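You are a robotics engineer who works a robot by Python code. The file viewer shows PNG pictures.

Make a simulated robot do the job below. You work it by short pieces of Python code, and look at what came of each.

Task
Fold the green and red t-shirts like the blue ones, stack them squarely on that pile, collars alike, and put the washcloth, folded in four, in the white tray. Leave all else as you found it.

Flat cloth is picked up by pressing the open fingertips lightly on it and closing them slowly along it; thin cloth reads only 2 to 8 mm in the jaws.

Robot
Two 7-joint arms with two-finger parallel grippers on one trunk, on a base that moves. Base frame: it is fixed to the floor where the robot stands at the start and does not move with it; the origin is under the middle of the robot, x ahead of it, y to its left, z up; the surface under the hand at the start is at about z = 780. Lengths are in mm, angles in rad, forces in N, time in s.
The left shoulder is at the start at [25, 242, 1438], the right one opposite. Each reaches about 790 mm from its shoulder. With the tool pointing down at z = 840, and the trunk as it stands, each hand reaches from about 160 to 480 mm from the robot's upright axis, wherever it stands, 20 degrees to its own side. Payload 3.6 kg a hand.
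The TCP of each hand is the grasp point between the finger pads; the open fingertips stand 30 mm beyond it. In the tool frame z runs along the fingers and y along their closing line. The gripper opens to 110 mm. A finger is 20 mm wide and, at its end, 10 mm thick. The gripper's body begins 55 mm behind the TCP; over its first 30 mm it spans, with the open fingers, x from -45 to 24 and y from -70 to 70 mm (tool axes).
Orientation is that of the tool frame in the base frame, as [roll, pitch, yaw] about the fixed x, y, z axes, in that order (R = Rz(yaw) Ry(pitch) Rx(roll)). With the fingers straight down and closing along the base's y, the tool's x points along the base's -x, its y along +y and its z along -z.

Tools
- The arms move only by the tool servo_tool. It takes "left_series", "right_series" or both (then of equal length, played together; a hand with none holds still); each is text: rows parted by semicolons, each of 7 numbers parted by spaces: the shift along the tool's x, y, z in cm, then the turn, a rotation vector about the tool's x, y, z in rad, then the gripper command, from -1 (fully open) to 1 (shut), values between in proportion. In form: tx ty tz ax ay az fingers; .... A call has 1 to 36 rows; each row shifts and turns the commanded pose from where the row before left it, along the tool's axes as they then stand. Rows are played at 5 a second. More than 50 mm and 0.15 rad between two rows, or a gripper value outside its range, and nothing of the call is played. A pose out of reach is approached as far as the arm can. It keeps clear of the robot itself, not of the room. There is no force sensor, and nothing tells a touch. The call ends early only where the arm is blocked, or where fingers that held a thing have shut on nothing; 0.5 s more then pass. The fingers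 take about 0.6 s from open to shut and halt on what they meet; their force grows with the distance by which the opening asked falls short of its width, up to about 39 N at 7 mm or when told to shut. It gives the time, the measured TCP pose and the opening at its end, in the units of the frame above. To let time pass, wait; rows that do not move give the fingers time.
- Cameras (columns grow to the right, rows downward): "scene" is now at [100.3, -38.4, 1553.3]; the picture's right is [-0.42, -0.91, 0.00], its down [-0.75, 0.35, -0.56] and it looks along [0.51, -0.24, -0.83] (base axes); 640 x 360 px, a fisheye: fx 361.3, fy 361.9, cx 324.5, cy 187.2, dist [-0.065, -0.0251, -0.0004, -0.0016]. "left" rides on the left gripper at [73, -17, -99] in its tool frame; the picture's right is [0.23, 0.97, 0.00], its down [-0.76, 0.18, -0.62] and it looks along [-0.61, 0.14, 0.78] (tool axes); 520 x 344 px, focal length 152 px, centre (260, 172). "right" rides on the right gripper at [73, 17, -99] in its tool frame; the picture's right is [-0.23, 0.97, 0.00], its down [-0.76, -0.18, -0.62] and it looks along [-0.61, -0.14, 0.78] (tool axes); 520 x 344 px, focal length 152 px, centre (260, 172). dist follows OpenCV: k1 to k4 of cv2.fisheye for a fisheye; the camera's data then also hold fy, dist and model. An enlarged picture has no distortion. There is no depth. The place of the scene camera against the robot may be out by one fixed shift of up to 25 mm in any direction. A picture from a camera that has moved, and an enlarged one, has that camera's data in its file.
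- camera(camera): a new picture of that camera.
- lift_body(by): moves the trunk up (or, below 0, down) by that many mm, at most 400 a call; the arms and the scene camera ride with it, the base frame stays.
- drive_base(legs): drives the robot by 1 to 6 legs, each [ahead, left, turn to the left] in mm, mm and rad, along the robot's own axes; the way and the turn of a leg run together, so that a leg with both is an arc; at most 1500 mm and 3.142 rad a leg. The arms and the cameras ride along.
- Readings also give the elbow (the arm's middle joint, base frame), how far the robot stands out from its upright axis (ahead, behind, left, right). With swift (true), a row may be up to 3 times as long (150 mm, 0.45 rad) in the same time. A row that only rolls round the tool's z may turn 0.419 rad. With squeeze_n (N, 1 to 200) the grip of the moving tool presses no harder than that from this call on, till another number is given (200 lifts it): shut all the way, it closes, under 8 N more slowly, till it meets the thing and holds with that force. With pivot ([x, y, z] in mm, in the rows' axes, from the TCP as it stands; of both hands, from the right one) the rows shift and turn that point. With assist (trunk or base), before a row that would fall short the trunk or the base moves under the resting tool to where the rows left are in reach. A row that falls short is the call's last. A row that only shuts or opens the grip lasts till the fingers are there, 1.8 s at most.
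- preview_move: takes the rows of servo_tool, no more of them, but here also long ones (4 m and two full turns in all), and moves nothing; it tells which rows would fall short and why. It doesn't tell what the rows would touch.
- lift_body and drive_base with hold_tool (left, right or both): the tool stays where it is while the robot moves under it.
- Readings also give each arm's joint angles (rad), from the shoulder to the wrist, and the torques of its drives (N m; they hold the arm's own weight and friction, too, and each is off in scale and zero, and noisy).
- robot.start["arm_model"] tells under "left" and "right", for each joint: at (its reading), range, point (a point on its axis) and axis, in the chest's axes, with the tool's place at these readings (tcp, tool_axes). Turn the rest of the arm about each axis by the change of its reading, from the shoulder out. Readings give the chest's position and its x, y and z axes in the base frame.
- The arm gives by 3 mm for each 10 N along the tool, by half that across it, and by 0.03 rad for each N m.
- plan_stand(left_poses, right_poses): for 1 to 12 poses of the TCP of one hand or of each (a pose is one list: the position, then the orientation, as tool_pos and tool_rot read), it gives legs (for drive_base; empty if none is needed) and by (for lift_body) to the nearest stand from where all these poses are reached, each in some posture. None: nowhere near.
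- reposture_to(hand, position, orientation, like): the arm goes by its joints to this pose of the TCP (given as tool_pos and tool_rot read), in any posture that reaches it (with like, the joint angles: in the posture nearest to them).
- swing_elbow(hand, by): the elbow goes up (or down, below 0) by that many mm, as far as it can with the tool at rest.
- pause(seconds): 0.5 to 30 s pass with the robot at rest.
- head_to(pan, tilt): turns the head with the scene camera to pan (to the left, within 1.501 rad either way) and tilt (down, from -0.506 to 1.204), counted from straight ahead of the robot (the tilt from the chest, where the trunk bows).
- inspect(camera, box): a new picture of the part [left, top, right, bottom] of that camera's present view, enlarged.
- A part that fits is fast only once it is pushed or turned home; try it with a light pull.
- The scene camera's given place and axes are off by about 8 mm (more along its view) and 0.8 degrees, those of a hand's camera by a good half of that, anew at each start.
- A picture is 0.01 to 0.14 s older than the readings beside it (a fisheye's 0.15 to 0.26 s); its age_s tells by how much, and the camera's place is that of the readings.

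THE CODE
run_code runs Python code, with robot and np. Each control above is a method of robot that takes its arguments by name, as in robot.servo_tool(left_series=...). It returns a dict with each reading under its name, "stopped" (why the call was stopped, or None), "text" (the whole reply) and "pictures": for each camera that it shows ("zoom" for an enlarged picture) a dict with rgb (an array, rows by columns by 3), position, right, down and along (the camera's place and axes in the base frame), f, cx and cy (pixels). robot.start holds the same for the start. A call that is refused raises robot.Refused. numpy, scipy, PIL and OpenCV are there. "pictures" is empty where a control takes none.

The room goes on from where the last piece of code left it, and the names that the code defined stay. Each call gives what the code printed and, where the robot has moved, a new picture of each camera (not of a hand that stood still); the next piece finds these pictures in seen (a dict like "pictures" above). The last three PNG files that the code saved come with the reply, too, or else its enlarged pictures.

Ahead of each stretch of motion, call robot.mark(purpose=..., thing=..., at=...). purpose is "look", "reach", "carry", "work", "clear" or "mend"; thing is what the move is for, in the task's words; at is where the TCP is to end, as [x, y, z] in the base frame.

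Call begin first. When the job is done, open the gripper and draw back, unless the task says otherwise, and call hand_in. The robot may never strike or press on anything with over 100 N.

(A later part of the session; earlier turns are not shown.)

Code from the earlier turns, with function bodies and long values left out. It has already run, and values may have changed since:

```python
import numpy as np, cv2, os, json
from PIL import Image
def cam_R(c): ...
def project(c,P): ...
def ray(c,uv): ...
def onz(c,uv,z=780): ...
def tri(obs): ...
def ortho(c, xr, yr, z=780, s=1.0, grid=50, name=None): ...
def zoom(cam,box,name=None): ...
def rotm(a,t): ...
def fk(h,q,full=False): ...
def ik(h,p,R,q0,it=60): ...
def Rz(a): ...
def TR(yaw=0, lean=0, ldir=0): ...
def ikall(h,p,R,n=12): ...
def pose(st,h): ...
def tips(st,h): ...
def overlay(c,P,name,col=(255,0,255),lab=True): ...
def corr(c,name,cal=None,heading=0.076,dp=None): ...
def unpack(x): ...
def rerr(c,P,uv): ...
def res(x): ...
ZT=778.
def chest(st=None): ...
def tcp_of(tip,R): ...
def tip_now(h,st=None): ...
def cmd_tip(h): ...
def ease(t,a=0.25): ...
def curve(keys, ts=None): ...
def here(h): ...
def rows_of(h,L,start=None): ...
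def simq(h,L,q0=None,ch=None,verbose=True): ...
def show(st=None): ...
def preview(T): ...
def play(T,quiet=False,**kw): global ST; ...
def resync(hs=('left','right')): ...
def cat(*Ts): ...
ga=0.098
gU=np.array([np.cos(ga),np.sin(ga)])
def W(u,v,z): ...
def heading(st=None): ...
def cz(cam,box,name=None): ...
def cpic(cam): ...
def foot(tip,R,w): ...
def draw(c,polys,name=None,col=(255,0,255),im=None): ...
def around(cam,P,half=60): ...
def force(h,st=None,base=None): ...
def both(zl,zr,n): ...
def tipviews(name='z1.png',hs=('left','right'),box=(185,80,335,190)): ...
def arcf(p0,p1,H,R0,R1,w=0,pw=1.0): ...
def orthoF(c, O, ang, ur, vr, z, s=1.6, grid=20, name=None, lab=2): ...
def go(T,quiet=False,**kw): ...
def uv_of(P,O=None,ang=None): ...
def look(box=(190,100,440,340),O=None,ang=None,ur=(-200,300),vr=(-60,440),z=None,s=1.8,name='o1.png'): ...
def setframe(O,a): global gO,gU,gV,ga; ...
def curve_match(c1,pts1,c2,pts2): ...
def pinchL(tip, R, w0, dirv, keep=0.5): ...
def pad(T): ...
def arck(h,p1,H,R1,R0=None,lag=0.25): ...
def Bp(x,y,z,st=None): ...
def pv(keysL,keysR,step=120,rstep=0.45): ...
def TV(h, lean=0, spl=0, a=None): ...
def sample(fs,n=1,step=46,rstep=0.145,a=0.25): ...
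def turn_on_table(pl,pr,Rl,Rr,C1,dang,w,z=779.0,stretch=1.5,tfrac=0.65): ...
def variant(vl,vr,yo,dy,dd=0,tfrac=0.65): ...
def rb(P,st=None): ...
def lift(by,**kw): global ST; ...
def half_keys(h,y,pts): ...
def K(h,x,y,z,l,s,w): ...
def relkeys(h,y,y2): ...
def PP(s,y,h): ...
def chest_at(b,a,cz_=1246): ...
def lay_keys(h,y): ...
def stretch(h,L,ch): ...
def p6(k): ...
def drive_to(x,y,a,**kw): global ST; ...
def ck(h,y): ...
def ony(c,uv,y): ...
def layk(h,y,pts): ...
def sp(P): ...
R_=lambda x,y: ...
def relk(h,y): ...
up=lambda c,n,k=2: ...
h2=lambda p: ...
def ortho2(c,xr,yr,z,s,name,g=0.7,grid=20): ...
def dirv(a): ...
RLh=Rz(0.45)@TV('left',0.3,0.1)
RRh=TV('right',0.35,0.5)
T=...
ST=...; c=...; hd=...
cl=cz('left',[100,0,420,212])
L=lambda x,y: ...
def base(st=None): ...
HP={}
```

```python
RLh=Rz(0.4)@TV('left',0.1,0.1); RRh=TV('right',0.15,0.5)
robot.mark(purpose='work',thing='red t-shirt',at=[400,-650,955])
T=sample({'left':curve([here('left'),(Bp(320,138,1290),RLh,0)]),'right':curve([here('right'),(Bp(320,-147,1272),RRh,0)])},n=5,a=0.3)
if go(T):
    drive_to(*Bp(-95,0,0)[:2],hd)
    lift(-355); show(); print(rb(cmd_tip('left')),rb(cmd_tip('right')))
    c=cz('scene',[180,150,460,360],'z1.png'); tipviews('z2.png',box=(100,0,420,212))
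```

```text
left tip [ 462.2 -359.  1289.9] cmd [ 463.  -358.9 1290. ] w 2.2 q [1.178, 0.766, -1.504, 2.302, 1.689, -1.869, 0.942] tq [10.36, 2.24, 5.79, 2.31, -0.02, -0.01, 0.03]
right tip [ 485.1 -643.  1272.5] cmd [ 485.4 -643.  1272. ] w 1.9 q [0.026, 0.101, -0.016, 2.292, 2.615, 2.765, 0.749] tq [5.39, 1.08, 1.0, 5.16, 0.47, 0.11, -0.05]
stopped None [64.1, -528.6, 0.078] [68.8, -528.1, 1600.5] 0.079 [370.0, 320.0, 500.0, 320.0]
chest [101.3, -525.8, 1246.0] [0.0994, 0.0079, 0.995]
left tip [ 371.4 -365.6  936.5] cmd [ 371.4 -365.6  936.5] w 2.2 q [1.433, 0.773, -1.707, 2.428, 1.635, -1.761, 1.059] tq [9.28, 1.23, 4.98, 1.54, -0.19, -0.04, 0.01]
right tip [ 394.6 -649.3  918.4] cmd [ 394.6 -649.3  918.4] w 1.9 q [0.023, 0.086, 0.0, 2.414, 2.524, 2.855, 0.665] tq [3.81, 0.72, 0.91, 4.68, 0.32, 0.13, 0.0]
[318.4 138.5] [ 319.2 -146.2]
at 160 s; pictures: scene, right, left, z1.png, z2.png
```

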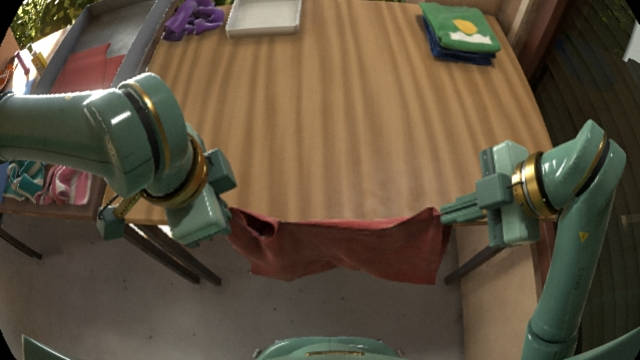

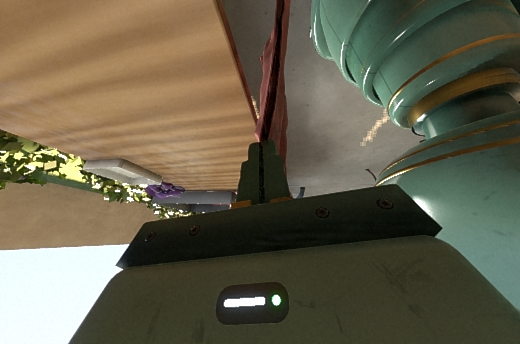

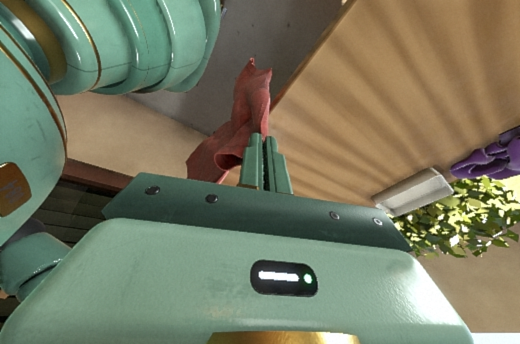

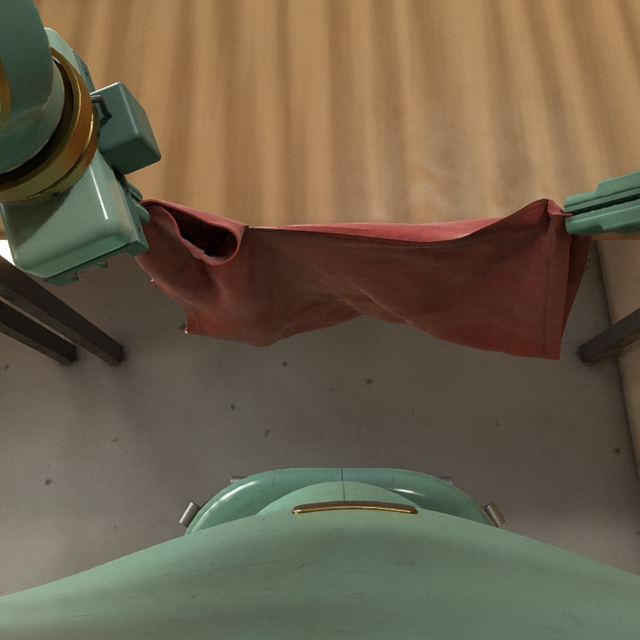

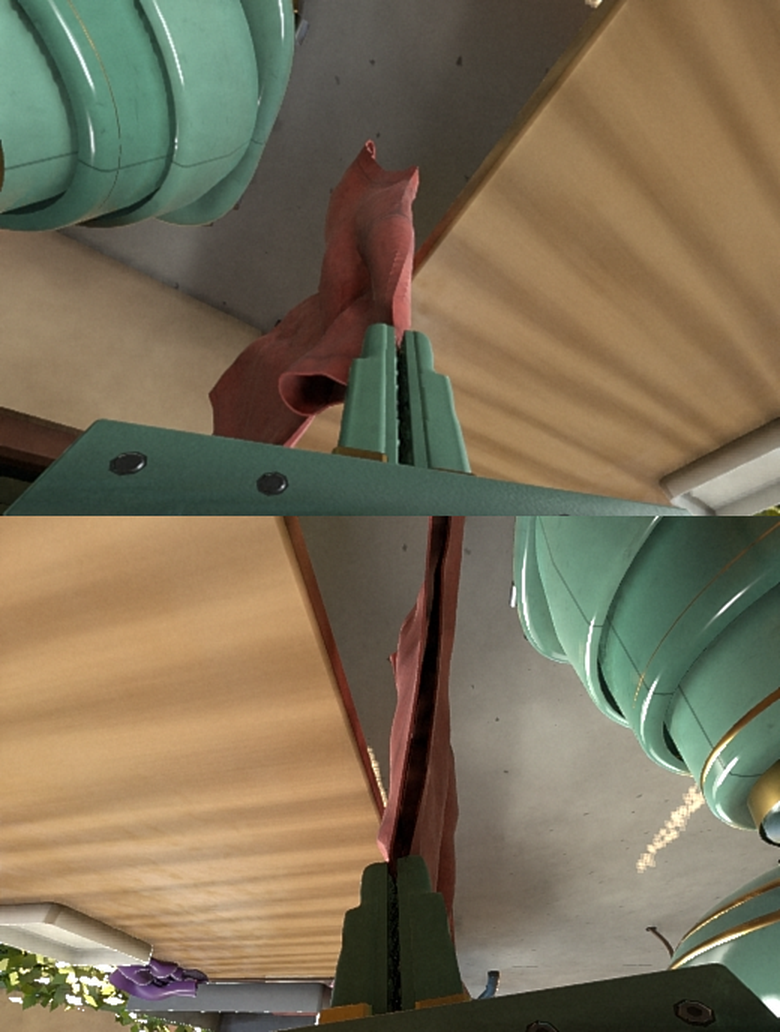

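```python
robot.mark(purpose='work',thing='red t-shirt',at=[800,-620,860])
fl=curve([here('left'),(Bp(440,138,ZT+115),Rz(0.35)@TV('left',0.05,0.1),0),(Bp(585,134,ZT+85),Rz(0.2)@TV('left',0.2,0.1),0)])
fr=curve([here('right'),(Bp(430,-146,ZT+95),TV('right',0.05,0.5),0),(Bp(535,-146,ZT+50),TV('right',0.0,0.5),0)])
T=sample({'left':fl,'right':fr},n=11,a=0.15)
if go(T):
    c=cz('scene',[170,40,470,300],'z1.png')
```

```text
left tip [ 638.1 -349.1  862.1] cmd [ 637.6 -349.   863. ] w 2.2 q [1.302, 0.421, -1.508, 1.264, 1.552, -1.424, -0.079] tq [15.72, 1.76, 5.95, 1.65, -0.3, -0.08, 0.04]
right tip [ 609.  -632.1  826.9] cmd [ 609.7 -632.1  828. ] w 1.9 q [0.682, -0.162, 0.288, 1.208, 2.517, 2.288, 0.632] tq [10.42, -1.0, -1.36, 5.89, 0.64, 0.2, 0.0]
at 163 s; pictures: scene, right, left, z1.png
```

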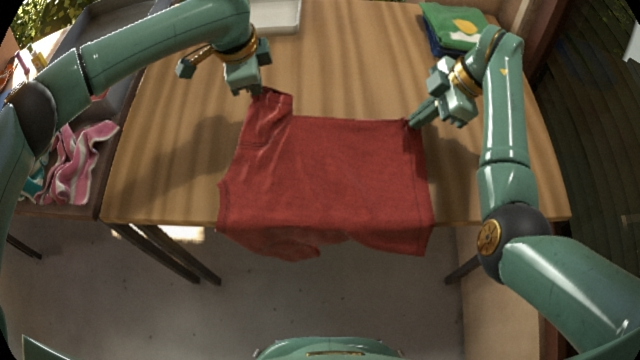

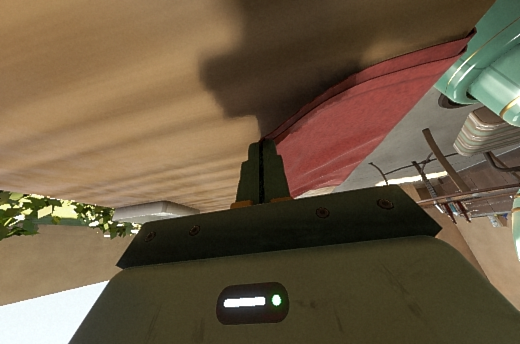

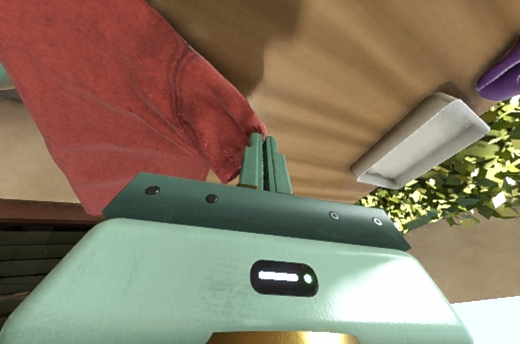

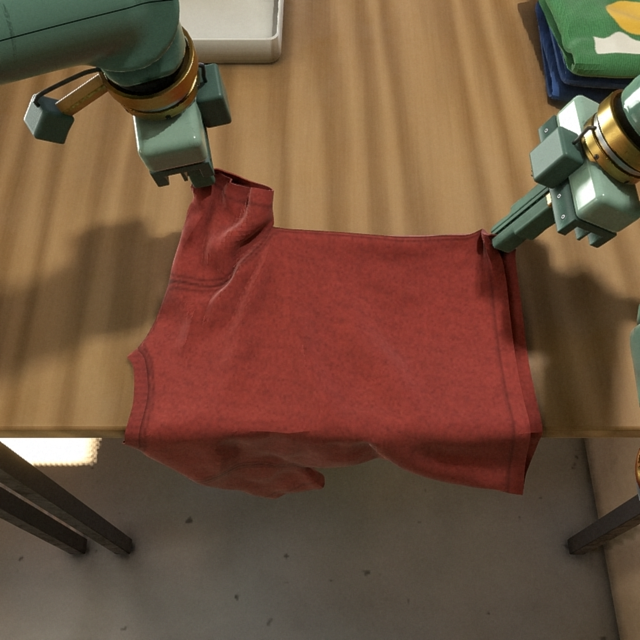

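```python
drive_to(*Bp(195,0,0)[:2],hd); hd=heading()
ST=robot.head_to(pan=0,tilt=1.03)
c=cz('scene',[170,70,470,360],'z1.png')
orthoF(c,base()[0],hd,(130,680),(-300,300),ZT+3,s=1.6,name='o1.png')
```

```text
stopped None [260.3, -510.4, 0.076] [298.3, -510.4, 1245.3] 0.077 [630.0, 320.0, 410.0, 310.0]
at 168 s; pictures: scene, right, left, z1.png, o1.png
```

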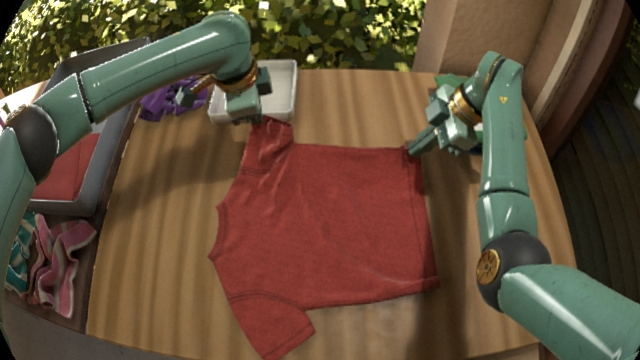

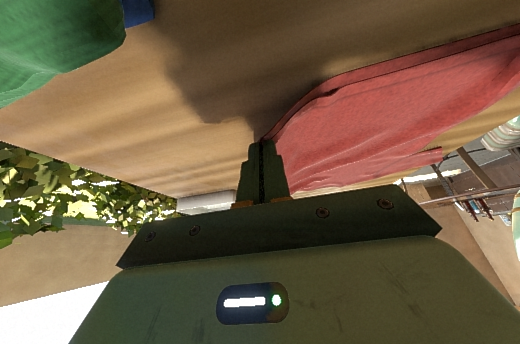

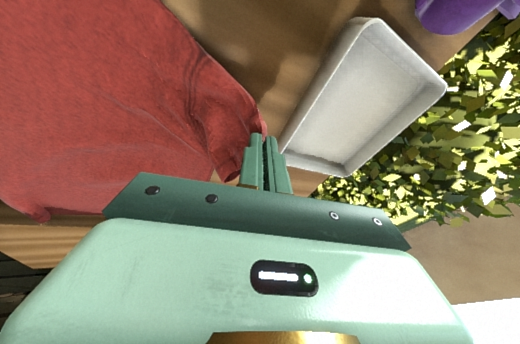

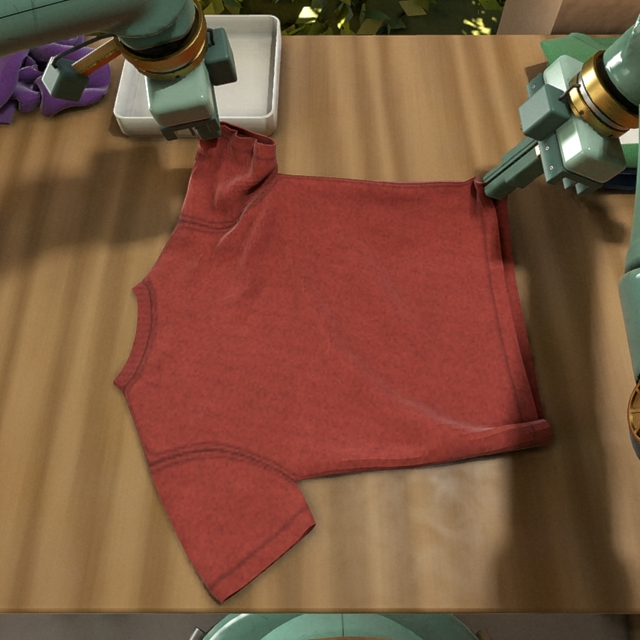

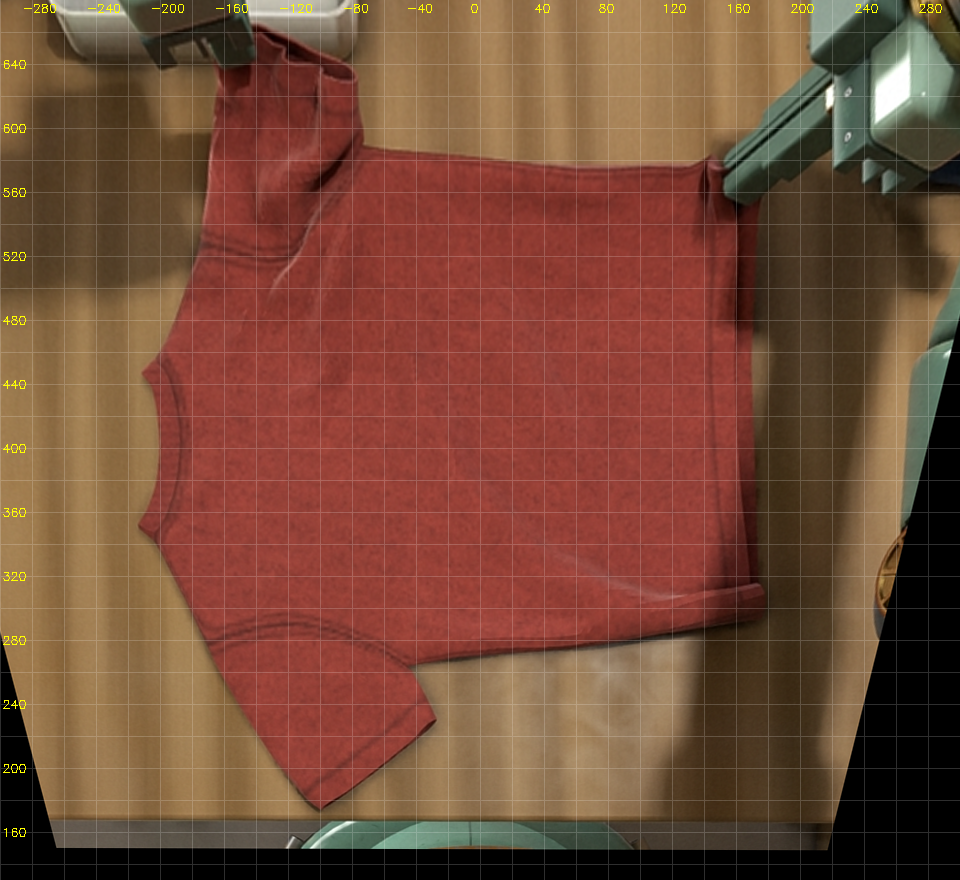

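```python
up(cz('right',[235,95,325,165]),'z1.png'); up(cz('scene',[390,130,440,180]),'z2.png',1); up(cz('scene',[370,245,450,315]),'z3.png',1)
```

```text
at 168 s; pictures: z1.png, z2.png, z3.png
```

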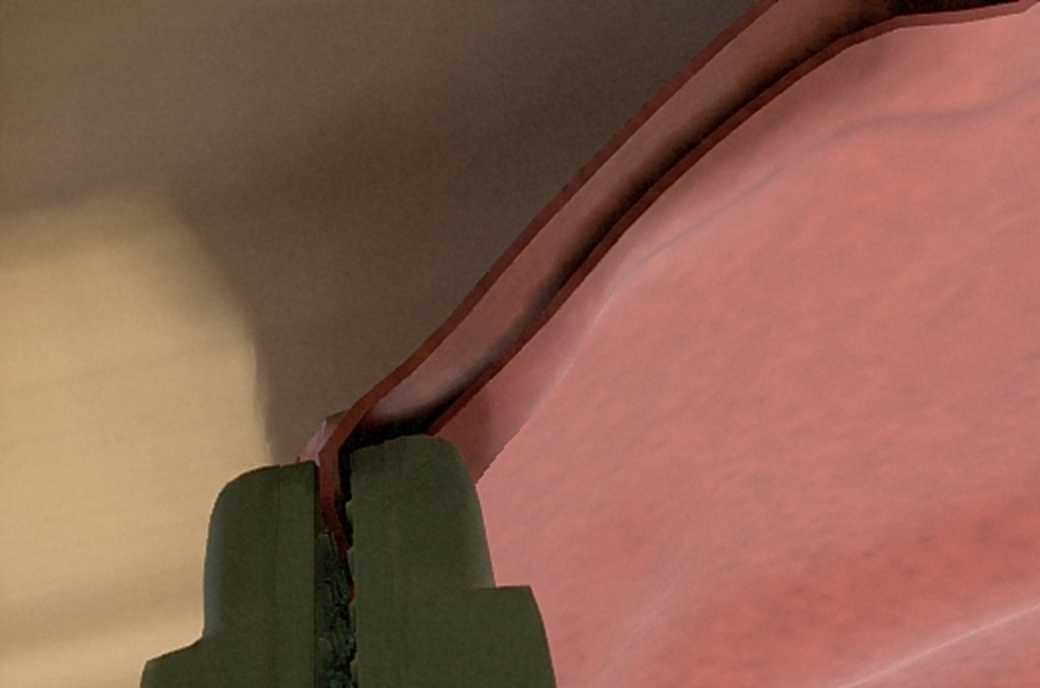

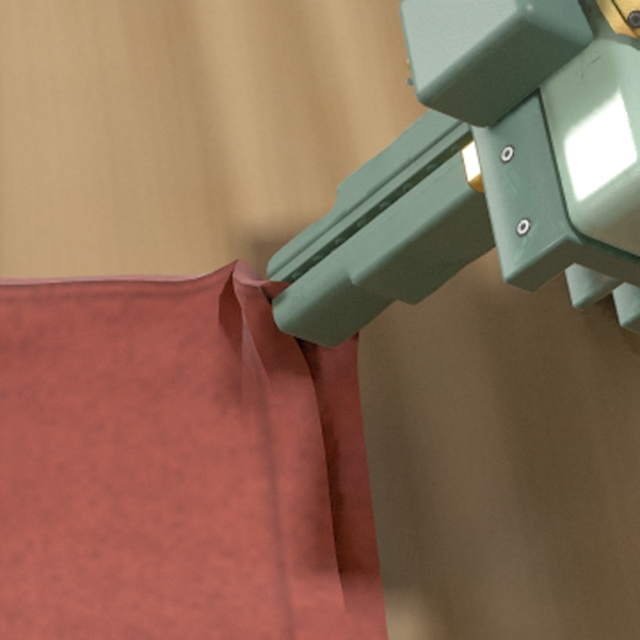

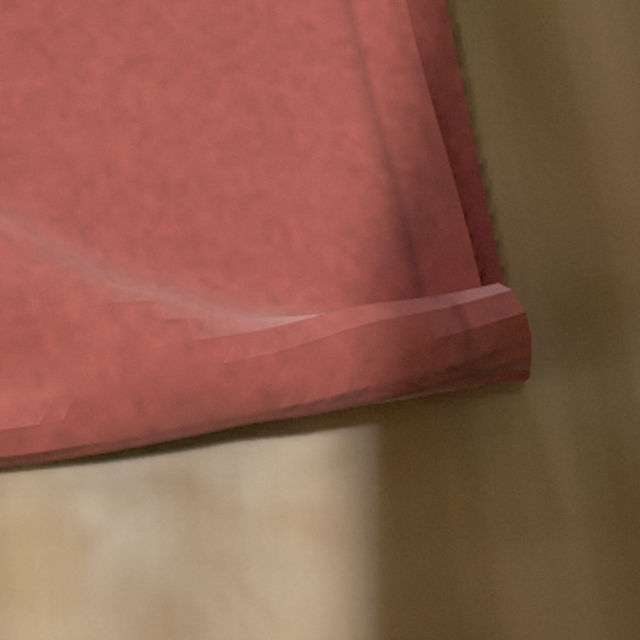

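```python
setframe(Bp(399.5,212,0),hd+0.05); print(uv_of(cmd_tip('left')),uv_of(cmd_tip('right')))
def TG(h,lean,spl=0,yaw=0): return Rz(yaw)@TV(h,lean,spl,ga)
vr=uv_of(cmd_tip('right'))[1]
robot.mark(purpose='work',thing='red t-shirt',at=tcp_of(W(-15,98,ZT+20),TG('left',0.7)).round().tolist())
fl=curve([here('left'),(W(135,95,ZT+112),TG('left',0.3,0.05,0.1),0),(W(70,98,ZT+120),TG('left',0.5),0),(W(8,98,ZT+82),TG('left',0.68),0),(W(-12,98,ZT+20),TG('left',0.7),0)],ts=[0,0.8,1.8,2.8,3.8])
fr=curve([here('right'),(W(100,vr+2,ZT+47),TG('right',0.15,0.5),0),(W(80,vr+3,ZT+42),TG('right',0.35,0.5),0),(W(60,vr+3,ZT+32),TG('right',0.5,0.45),0),(W(48,vr+3,ZT+17),TG('right',0.6,0.45),0)],ts=[0,0.8,1.8,2.8,3.8])
T=sample({'left':fl,'right':fr},n=13,a=0.15)
if go(T):
    tipviews('z1.png',box=(160,50,360,180)); c=look(box=(170,70,470,360),ur=(-260,200),vr=(-60,440))
```

```text
[182.344  87.373] [117.751 364.317]
NOT PLAYED: right hand would fall short: row 7, 8, 9, 10, 11, 12 (row 7: the arm would meet the robot's body; short by 8.0 mm and 0.052 rad; another posture of the arm reaches the last pose; with assist the robot looks for a place from which the rows are in reach)
at 168 s; pictures: scene
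```

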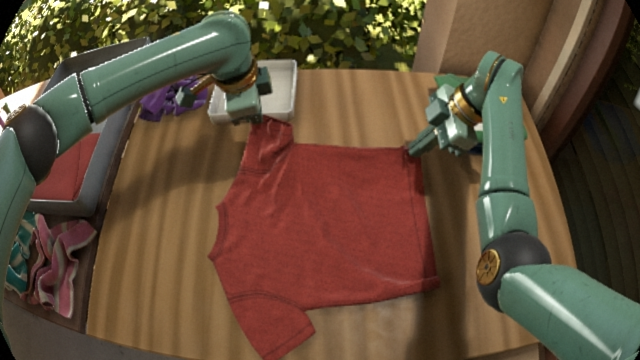

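```python
def frv(l,s,yaw=0): return curve([here('right'),(W(100,vr+2,ZT+47),TG('right',l*0.25,0.5,yaw*0.25),0),(W(80,vr+3,ZT+42),TG('right',l*0.55,(0.5+s)/2,yaw*0.55),0),(W(60,vr+3,ZT+32),TG('right',l*0.8,s,yaw*0.8),0),(W(48,vr+3,ZT+17),TG('right',l,s,yaw),0)],ts=[0,0.8,1.8,2.8,3.8])
for a in [(0.6,0.25),(0.45,0.35),(0.35,0.4),(0.3,0.45),(0.5,0.2),(0.2,0.45)]:
    T=sample({'left':fl,'right':frv(*a)},n=13,a=0.15); print(a,preview(T)[:150]); simq('right',T['right'])
```

```text
(0.6, 0.25) right hand would fall short: row 9, 10, 11 (row 9: the arm would meet the robot's body; short by 8.0 mm and 0.052 rad; another posture of the arm reac
right worst 0.0 min [ 0.05 -0.37  0.19  1.22  2.52  1.52  0.54] max [ 0.67 -0.17  0.29  1.88  2.8   2.28  0.67] end [ 0.05 -0.37  0.22  1.88  2.8   1.52  0.66]
(0.45, 0.35) right hand would fall short: row 11 (row 11: the arm would meet the robot's body; short by 7.0 mm and 0.035 rad; another posture of the arm reaches th
right worst 0.0 min [ 0.18 -0.37  0.27  1.21  2.52  1.82  0.53] max [ 0.68 -0.16  0.31  1.81  2.69  2.28  0.62] end [ 0.18 -0.37  0.31  1.81  2.69  1.82  0.53]
(0.35, 0.4) every row is in reach
right worst 0.0 min [ 0.25 -0.33  0.27  1.21  2.52  1.98  0.5 ] max [ 0.68 -0.16  0.32  1.75  2.63  2.29  0.63] end [ 0.25 -0.33  0.32  1.75  2.63  1.98  0.5 ]
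(0.3, 0.45) every row is in reach
right worst 0.0 min [ 0.29 -0.3   0.27  1.21  2.52  2.06  0.48] max [ 0.68 -0.16  0.33  1.7   2.63  2.3   0.63] end [ 0.29 -0.3   0.33  1.7   2.63  2.06  0.48]
(0.5, 0.2) every row is in reach
right worst 0.0 min [ 0.1  -0.37  0.17  1.22  2.47  1.64  0.55] max [ 0.68 -0.16  0.29  1.86  2.63  2.28  0.71] end [ 0.1  -0.37  0.18  1.86  2.63  1.64  0.71]
(0.2, 0.45) every row is in reach
right worst 0.0 min [ 0.34 -0.25  0.25  1.21  2.52  2.17  0.51] max [ 0.68 -0.16  0.29  1.63  2.57  2.32  0.63] end [ 0.34 -0.25  0.29  1.63  2.57  2.17  0.51]
at 168 s; pictures: scene
```

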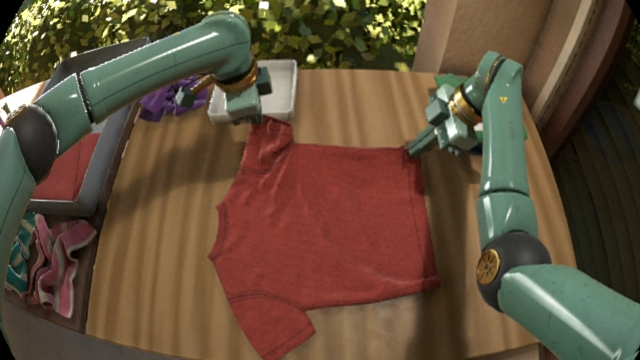

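```python
T=sample({'left':fl,'right':frv(0.35,0.4)},n=13,a=0.15)
if go(T):
    tipviews('z1.png',box=(160,50,360,180)); c=look(box=(170,70,470,360),ur=(-260,200),vr=(-60,440))
```

```text
left tip [ 641.5 -369.5  798.8] cmd [ 642.7 -369.8  798. ] w 2.2 q [1.031, 0.536, -1.932, 2.044, 0.621, -1.803, 0.908] tq [9.55, 1.87, 4.59, 3.98, -0.54, -0.57, -0.03]
right tip [ 735.3 -629.6  795.4] cmd [ 736.4 -629.3  795. ] w 1.9 q [0.201, -0.119, 0.108, 1.751, 2.848, 1.904, 0.763] tq [6.81, -1.2, -1.02, 5.85, 0.45, 0.03, -0.01]
at 171 s; pictures: scene, right, left, z1.png, o1.png
```

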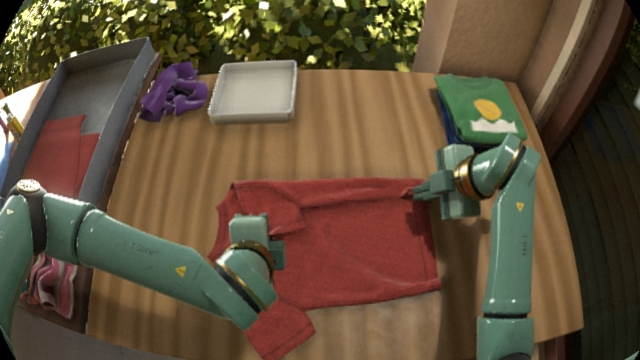

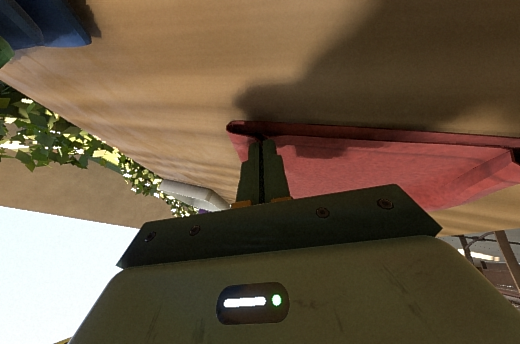

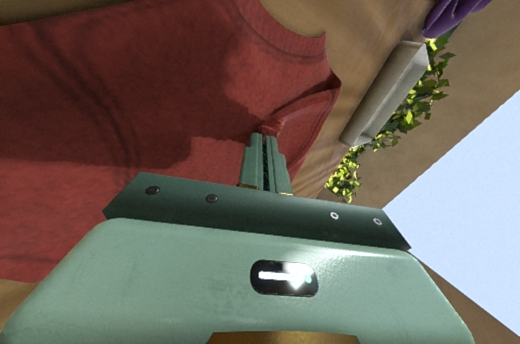

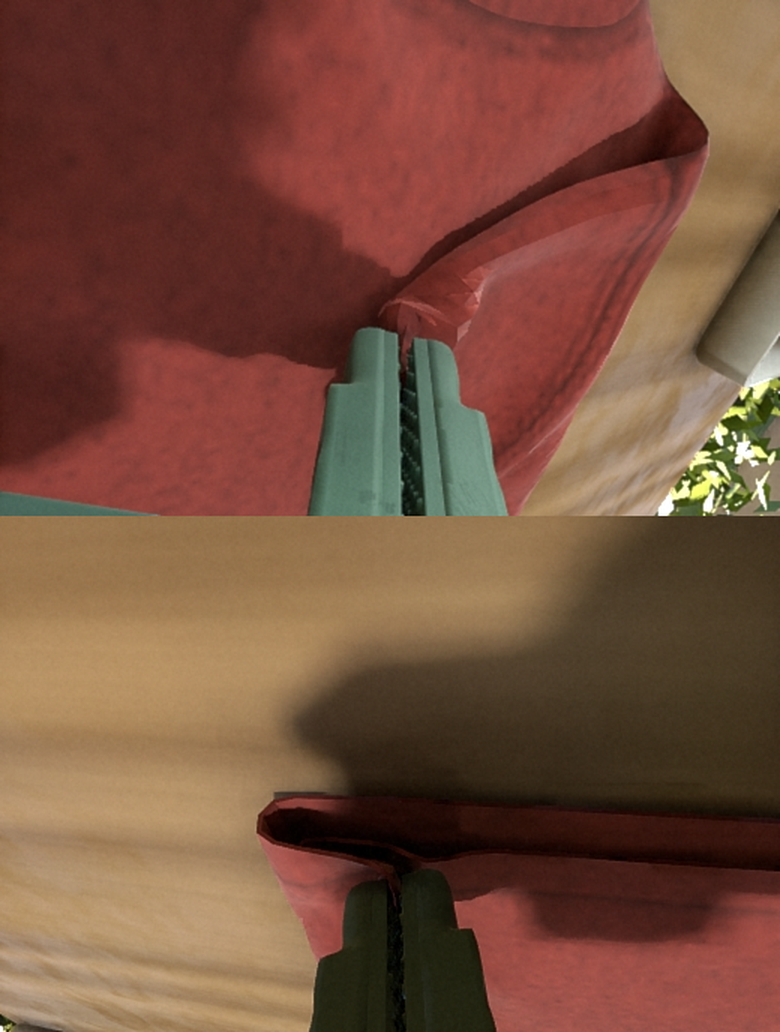

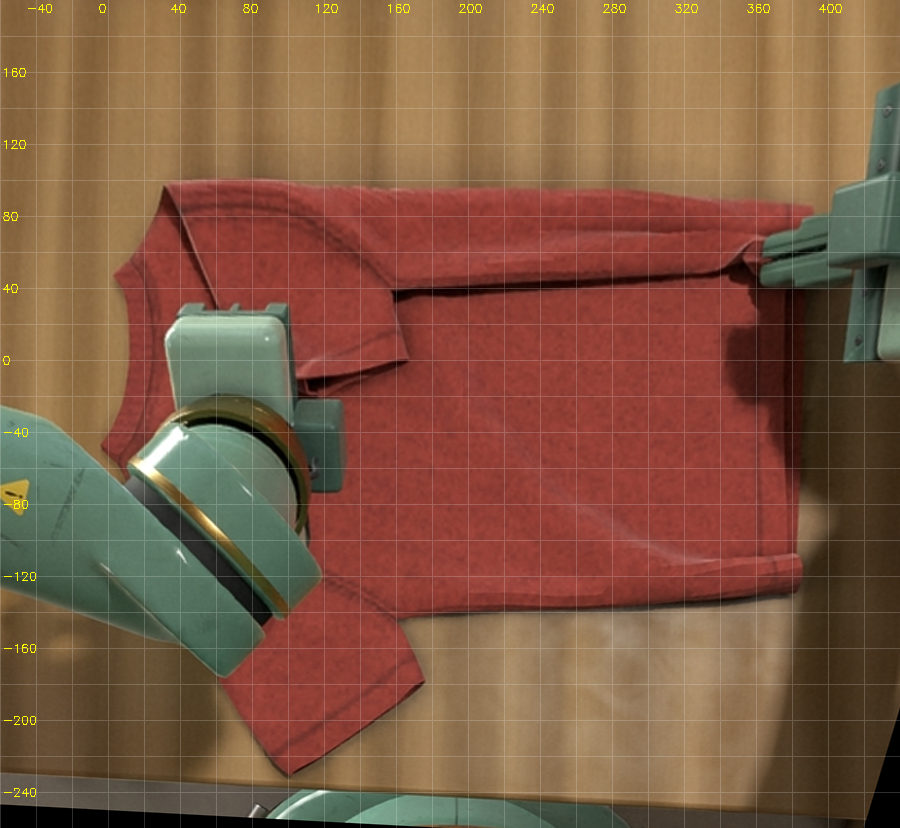

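```python
fl=curve([here('left'),(W(-33,98,ZT+16),TG('left',0.7),0),(W(-37,98,ZT+18),TG('left',0.7),14),(W(-62,98,ZT+20),TG('left',0.6),14),(W(-110,98,ZT+50),TG('left',0.3),24),(W(-160,100,ZT+42),TG('left',0),28)],ts=[0,2,4,6,8.5,11])
fr=curve([here('right'),(W(44,vr+7,ZT+14),TG('right',0.35,0.38),0),(W(39,vr+7,ZT+15),TG('right',0.33,0.35),14),(W(16,vr+5,ZT+15),TG('right',0.25,0.28),14),(W(-25,vr+3,ZT+48),TG('right',0.1,0.12),24),(W(-65,365,ZT+48),TG('right',0),30)],ts=[0,2,4,6,8.5,11])
T=sample({'left':fl,'right':fr},n=11,a=0)
robot.mark(purpose='work',thing='red t-shirt',at=tcp_of(W(-33,98,ZT+16),TG('left',0.7)).round().tolist())
if go(T):
    robot.mark(purpose='reach',thing='red t-shirt',at=tcp_of(W(-215,100,ZT+42),TG('left',0)).round().tolist())
    drive_to(*Bp(-55,0,0)[:2],hd); hd=heading()
    print(uv_of(cmd_tip('left')),uv_of(cmd_tip('right')))
    ca=around('left',W(-217,100,ZT),50); cb_=around('right',W(-120,365,ZT),50)
    Image.fromarray(np.vstack([draw(ca,foot(W(-218,100,780),TG('left',0),28),col=(0,255,255)),draw(cb_,foot(W(-120,365,780),TG('right',0),30),col=(0,255,255))])).resize((780,1032),Image.LANCZOS).save('z1.png')
    c=look(box=(170,70,470,360),ur=(-260,200),vr=(-60,440))
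```

```text
left tip [ 494.9 -390.7  821.1] cmd [ 496.2 -390.5  820. ] w 27.8 q [1.035, 0.586, -1.761, 2.267, 1.395, -1.838, 0.812] tq [7.91, 1.71, 4.18, 3.97, -0.04, -0.11, 0.06]
right tip [ 622.5 -641.5  826.5] cmd [ 624.  -641.3  826. ] w 31.1 q [0.229, 0.22, -0.468, 2.037, 2.201, 2.784, 0.88] tq [5.84, 0.86, 1.68, 5.67, 0.02, 0.04, -0.05]
stopped None [202.6, -516.6, 0.076] [241.0, -514.9, 1245.3] 0.077 [410.0, 330.0, 460.0, 360.0]
[-216.587   97.294] [-121.875  362.401]
at 176 s; pictures: scene, right, left, z1.png, o1.png
```

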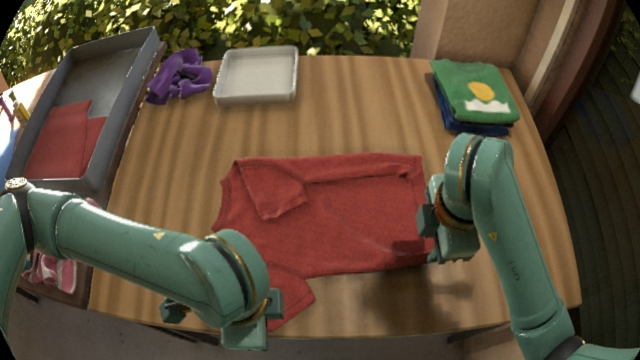

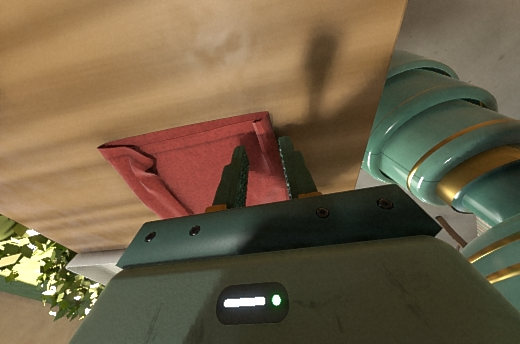

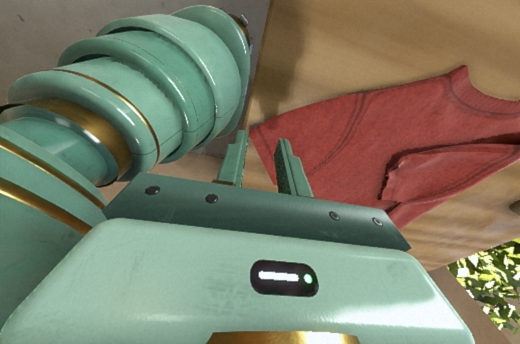

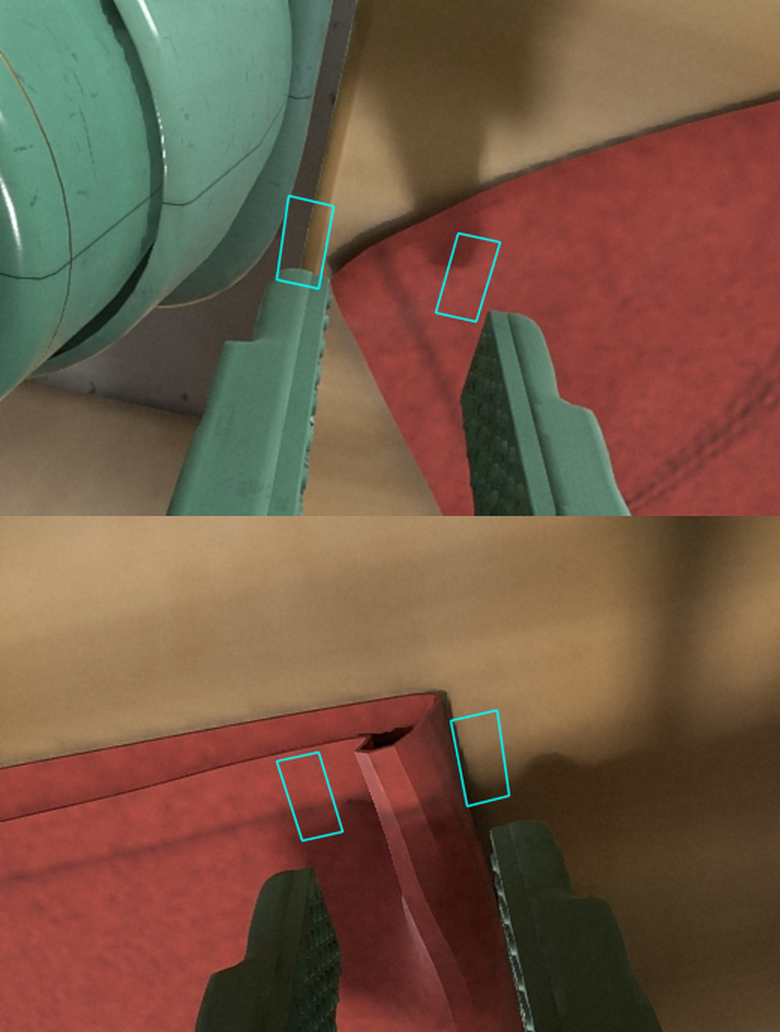

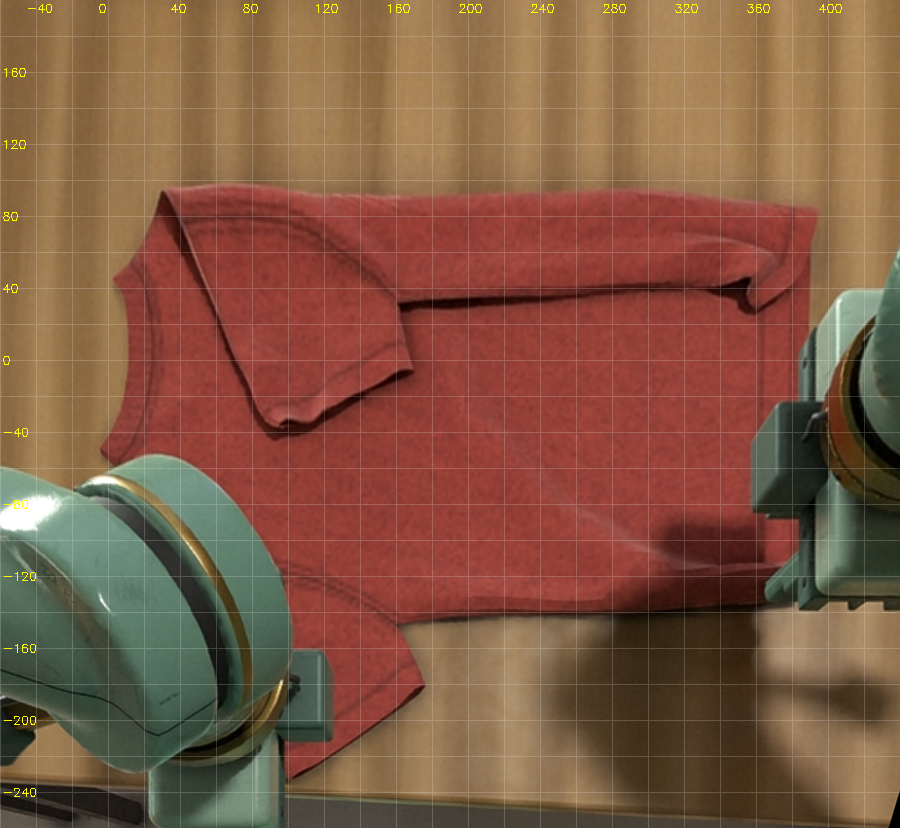

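```python
U3=np.r_[gU,0]
pl=W(-217.5,102,779.8); pr=W(-123,364,782); RLn=TG('left',0); RRn=TG('right',0)
T=sample({'left':curve([here('left'),(pl,RLn,28)]),'right':curve([here('right'),(pr+[0,0,28],RRn,36),(pr,RRn,36)])},n=5)
T=cat(T,pad({'left':pinchL(pl,RLn,28,U3),'right':pinchL(pr,RRn,36,U3,0.1)}))
if go(T):
    tipviews('z1.png',box=(215,95,315,165))
```

```text
left tip [ 452.2 -398.4  782.1] cmd [ 452.3 -398.2  779.8] w 2.2 q [0.967, 0.565, -1.763, 2.128, 1.286, -1.735, 0.688] tq [7.63, 2.72, 3.28, 2.12, -0.41, -0.38, 0.04]
right tip [ 570.2 -647.4  781.9] cmd [ 569.8 -647.3  782. ] w 2.2 q [0.115, 0.058, -0.323, 1.922, 2.244, 2.47, 0.904] tq [4.37, -0.69, 0.68, 5.66, -0.08, -0.02, -0.01]
at 179 s; pictures: scene, right, left, z1.png
```

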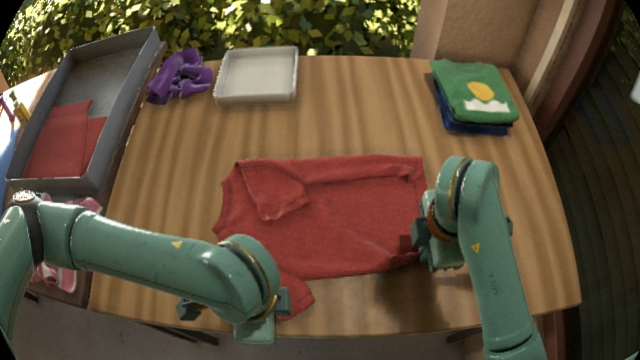

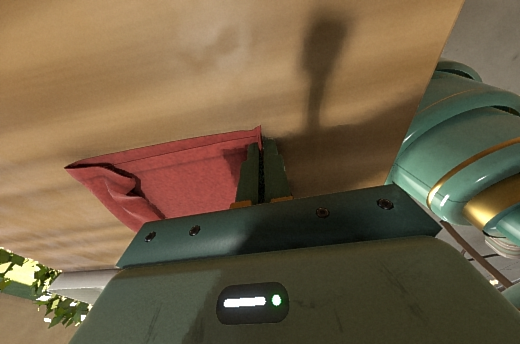

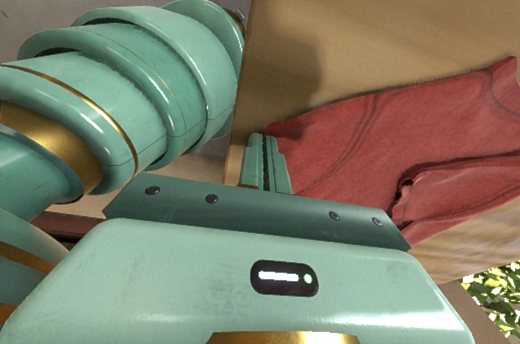

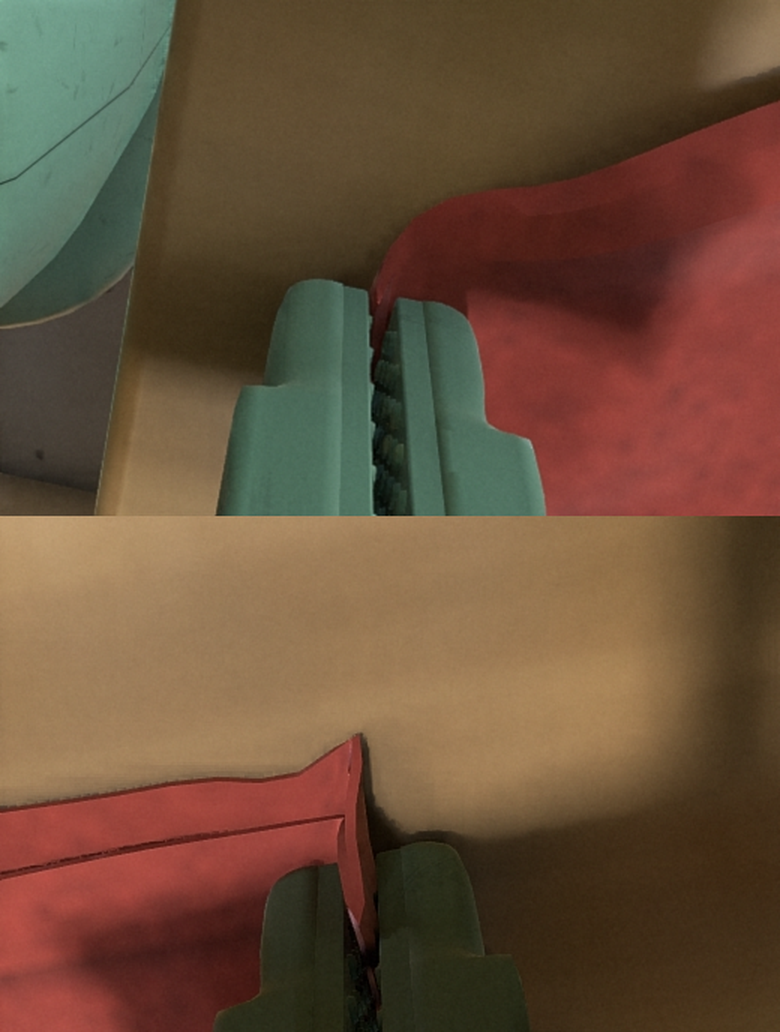

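```python
robot.mark(purpose='work',thing='red t-shirt',at=tcp_of(W(34,100,ZT+20),TG('left',-0.4)).round().tolist())
T=sample({'left':arck('left',W(34,100,ZT+22),100,TG('left',-0.4),lag=0.45),'right':arck('right',W(-48,365,ZT+16),27,TG('right',-0.45))},n=14,a=0.15)
if go(T):
    tipviews('z1.png',box=(160,50,360,180)); c=look(box=(170,70,470,360),ur=(-260,200),vr=(-60,440),z=ZT+8)
```

```text
left tip [ 689.8 -366.1  799.6] cmd [ 688.6 -365.9  800. ] w 2.2 q [1.201, 0.086, -1.44, 0.625, 2.063, -1.916, -0.374] tq [16.0, 0.12, 3.05, 1.9, 0.1, -0.13, 0.09]
right tip [ 642.2 -638.6  793.7] cmd [ 640.9 -639.2  794. ] w 2.2 q [0.705, 0.112, -0.541, 1.145, 2.461, 2.808, 0.757] tq [8.74, -0.21, 3.18, 5.56, 0.34, 0.22, 0.0]
at 182 s; pictures: scene, right, left, z1.png, o1.png
```

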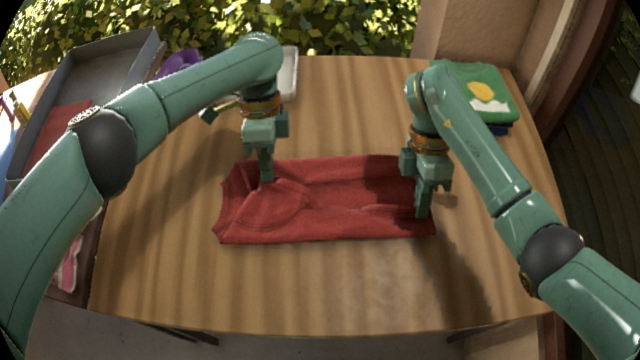

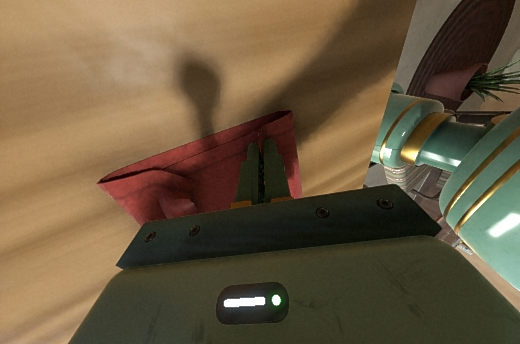

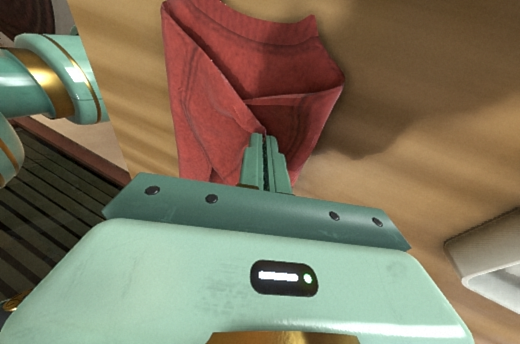

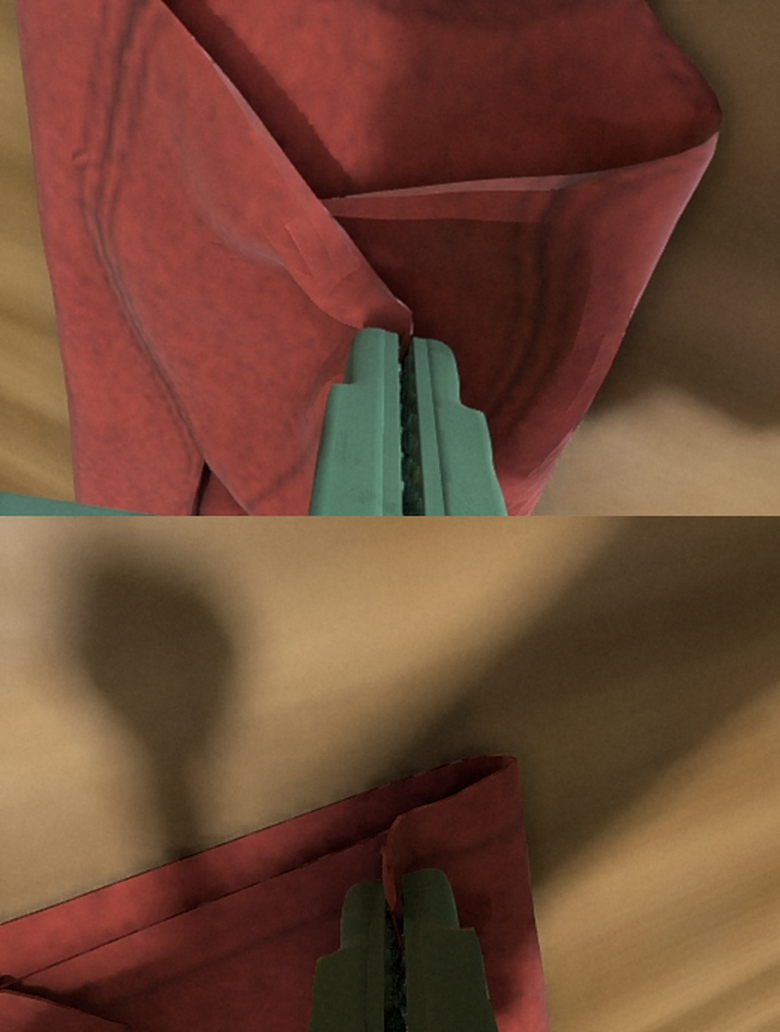

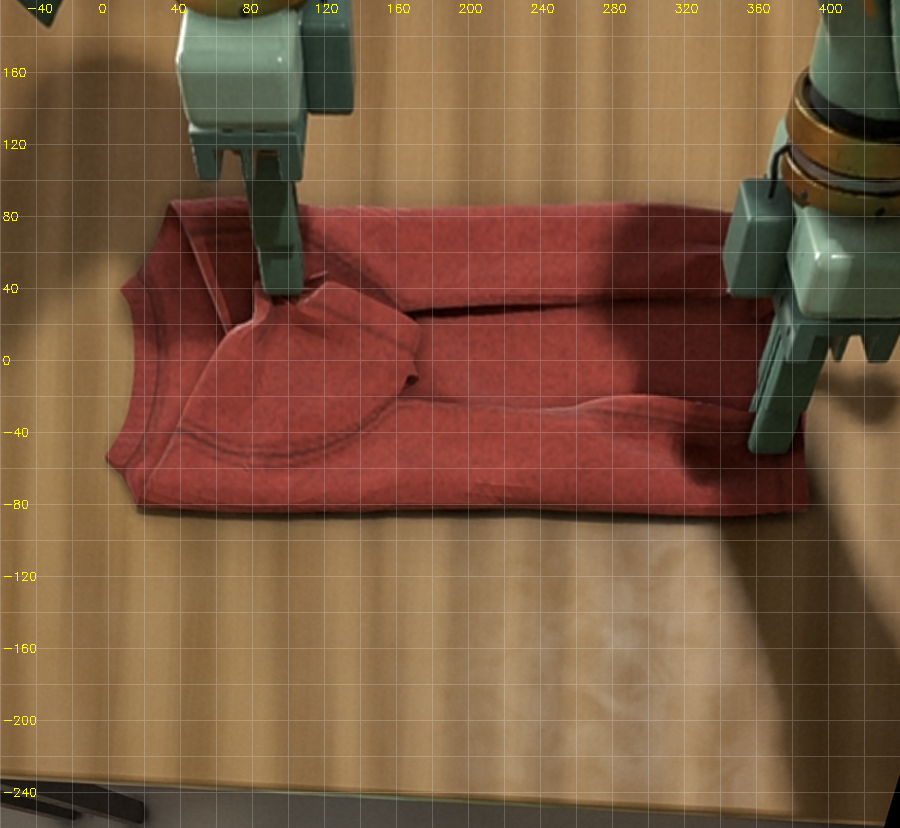

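```python
F3=dirv(hd)
RLp=TG('left',0,0,-0.65); RRp=TG('right',0)
fl=curve([here('left'),(W(37,100,ZT+21),TG('left',-0.35),14),(W(58,100,ZT+23),TG('left',-0.2),14),(W(62,96,ZT+52),TG('left',0,0,-0.2),30),(W(2,88,ZT+48)-57*F3,RLp,76)],ts=[0,2,4,6,10])
fr=curve([here('right'),(W(-44,365,ZT+15),TG('right',-0.42),14),(W(-14,365,ZT+14),TG('right',-0.25),14),(W(-8,358,ZT+45),TG('right',-0.05),30),(W(2,340,ZT+48)-57*F3,RRp,76)],ts=[0,2,4,6,10])
T=sample({'left':fl,'right':fr},n=10,a=0)
robot.mark(purpose='reach',thing='red t-shirt',at=tcp_of(W(2,340,ZT+48),RRp).round().tolist())
if go(T):
    drive_to(*Bp(57,0,0)[:2],hd); hd=heading()
    print(uv_of(cmd_tip('left')),uv_of(cmd_tip('right')))
    tipviews('z1.png',box=(130,20,390,190)); c=look(box=(170,70,470,360),ur=(-260,200),vr=(-60,440),z=ZT+8)
```

```text
left tip [ 599.6 -362.3  825.9] cmd [ 598.5 -362.5  826. ] w 75.8 q [1.15, 0.578, -1.567, 1.815, 1.578, -1.686, -0.38] tq [12.12, 1.08, 5.85, 2.38, 0.04, -0.19, 0.01]
right tip [ 630.8 -611.9  825.4] cmd [ 630.5 -612.4  826. ] w 76.2 q [0.408, 0.101, -0.471, 1.766, 2.299, 2.632, 0.963] tq [7.11, -0.64, 2.04, 5.64, -0.11, 0.06, -0.03]
stopped None [263.5, -513.6, 0.081] [298.9, -510.1, 1245.4] 0.077 [480.0, 320.0, 450.0, 320.0]
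[ 2.686 88.217] [  2.403 339.375]
at 186 s; pictures: scene, right, left, z1.png, o1.png
```

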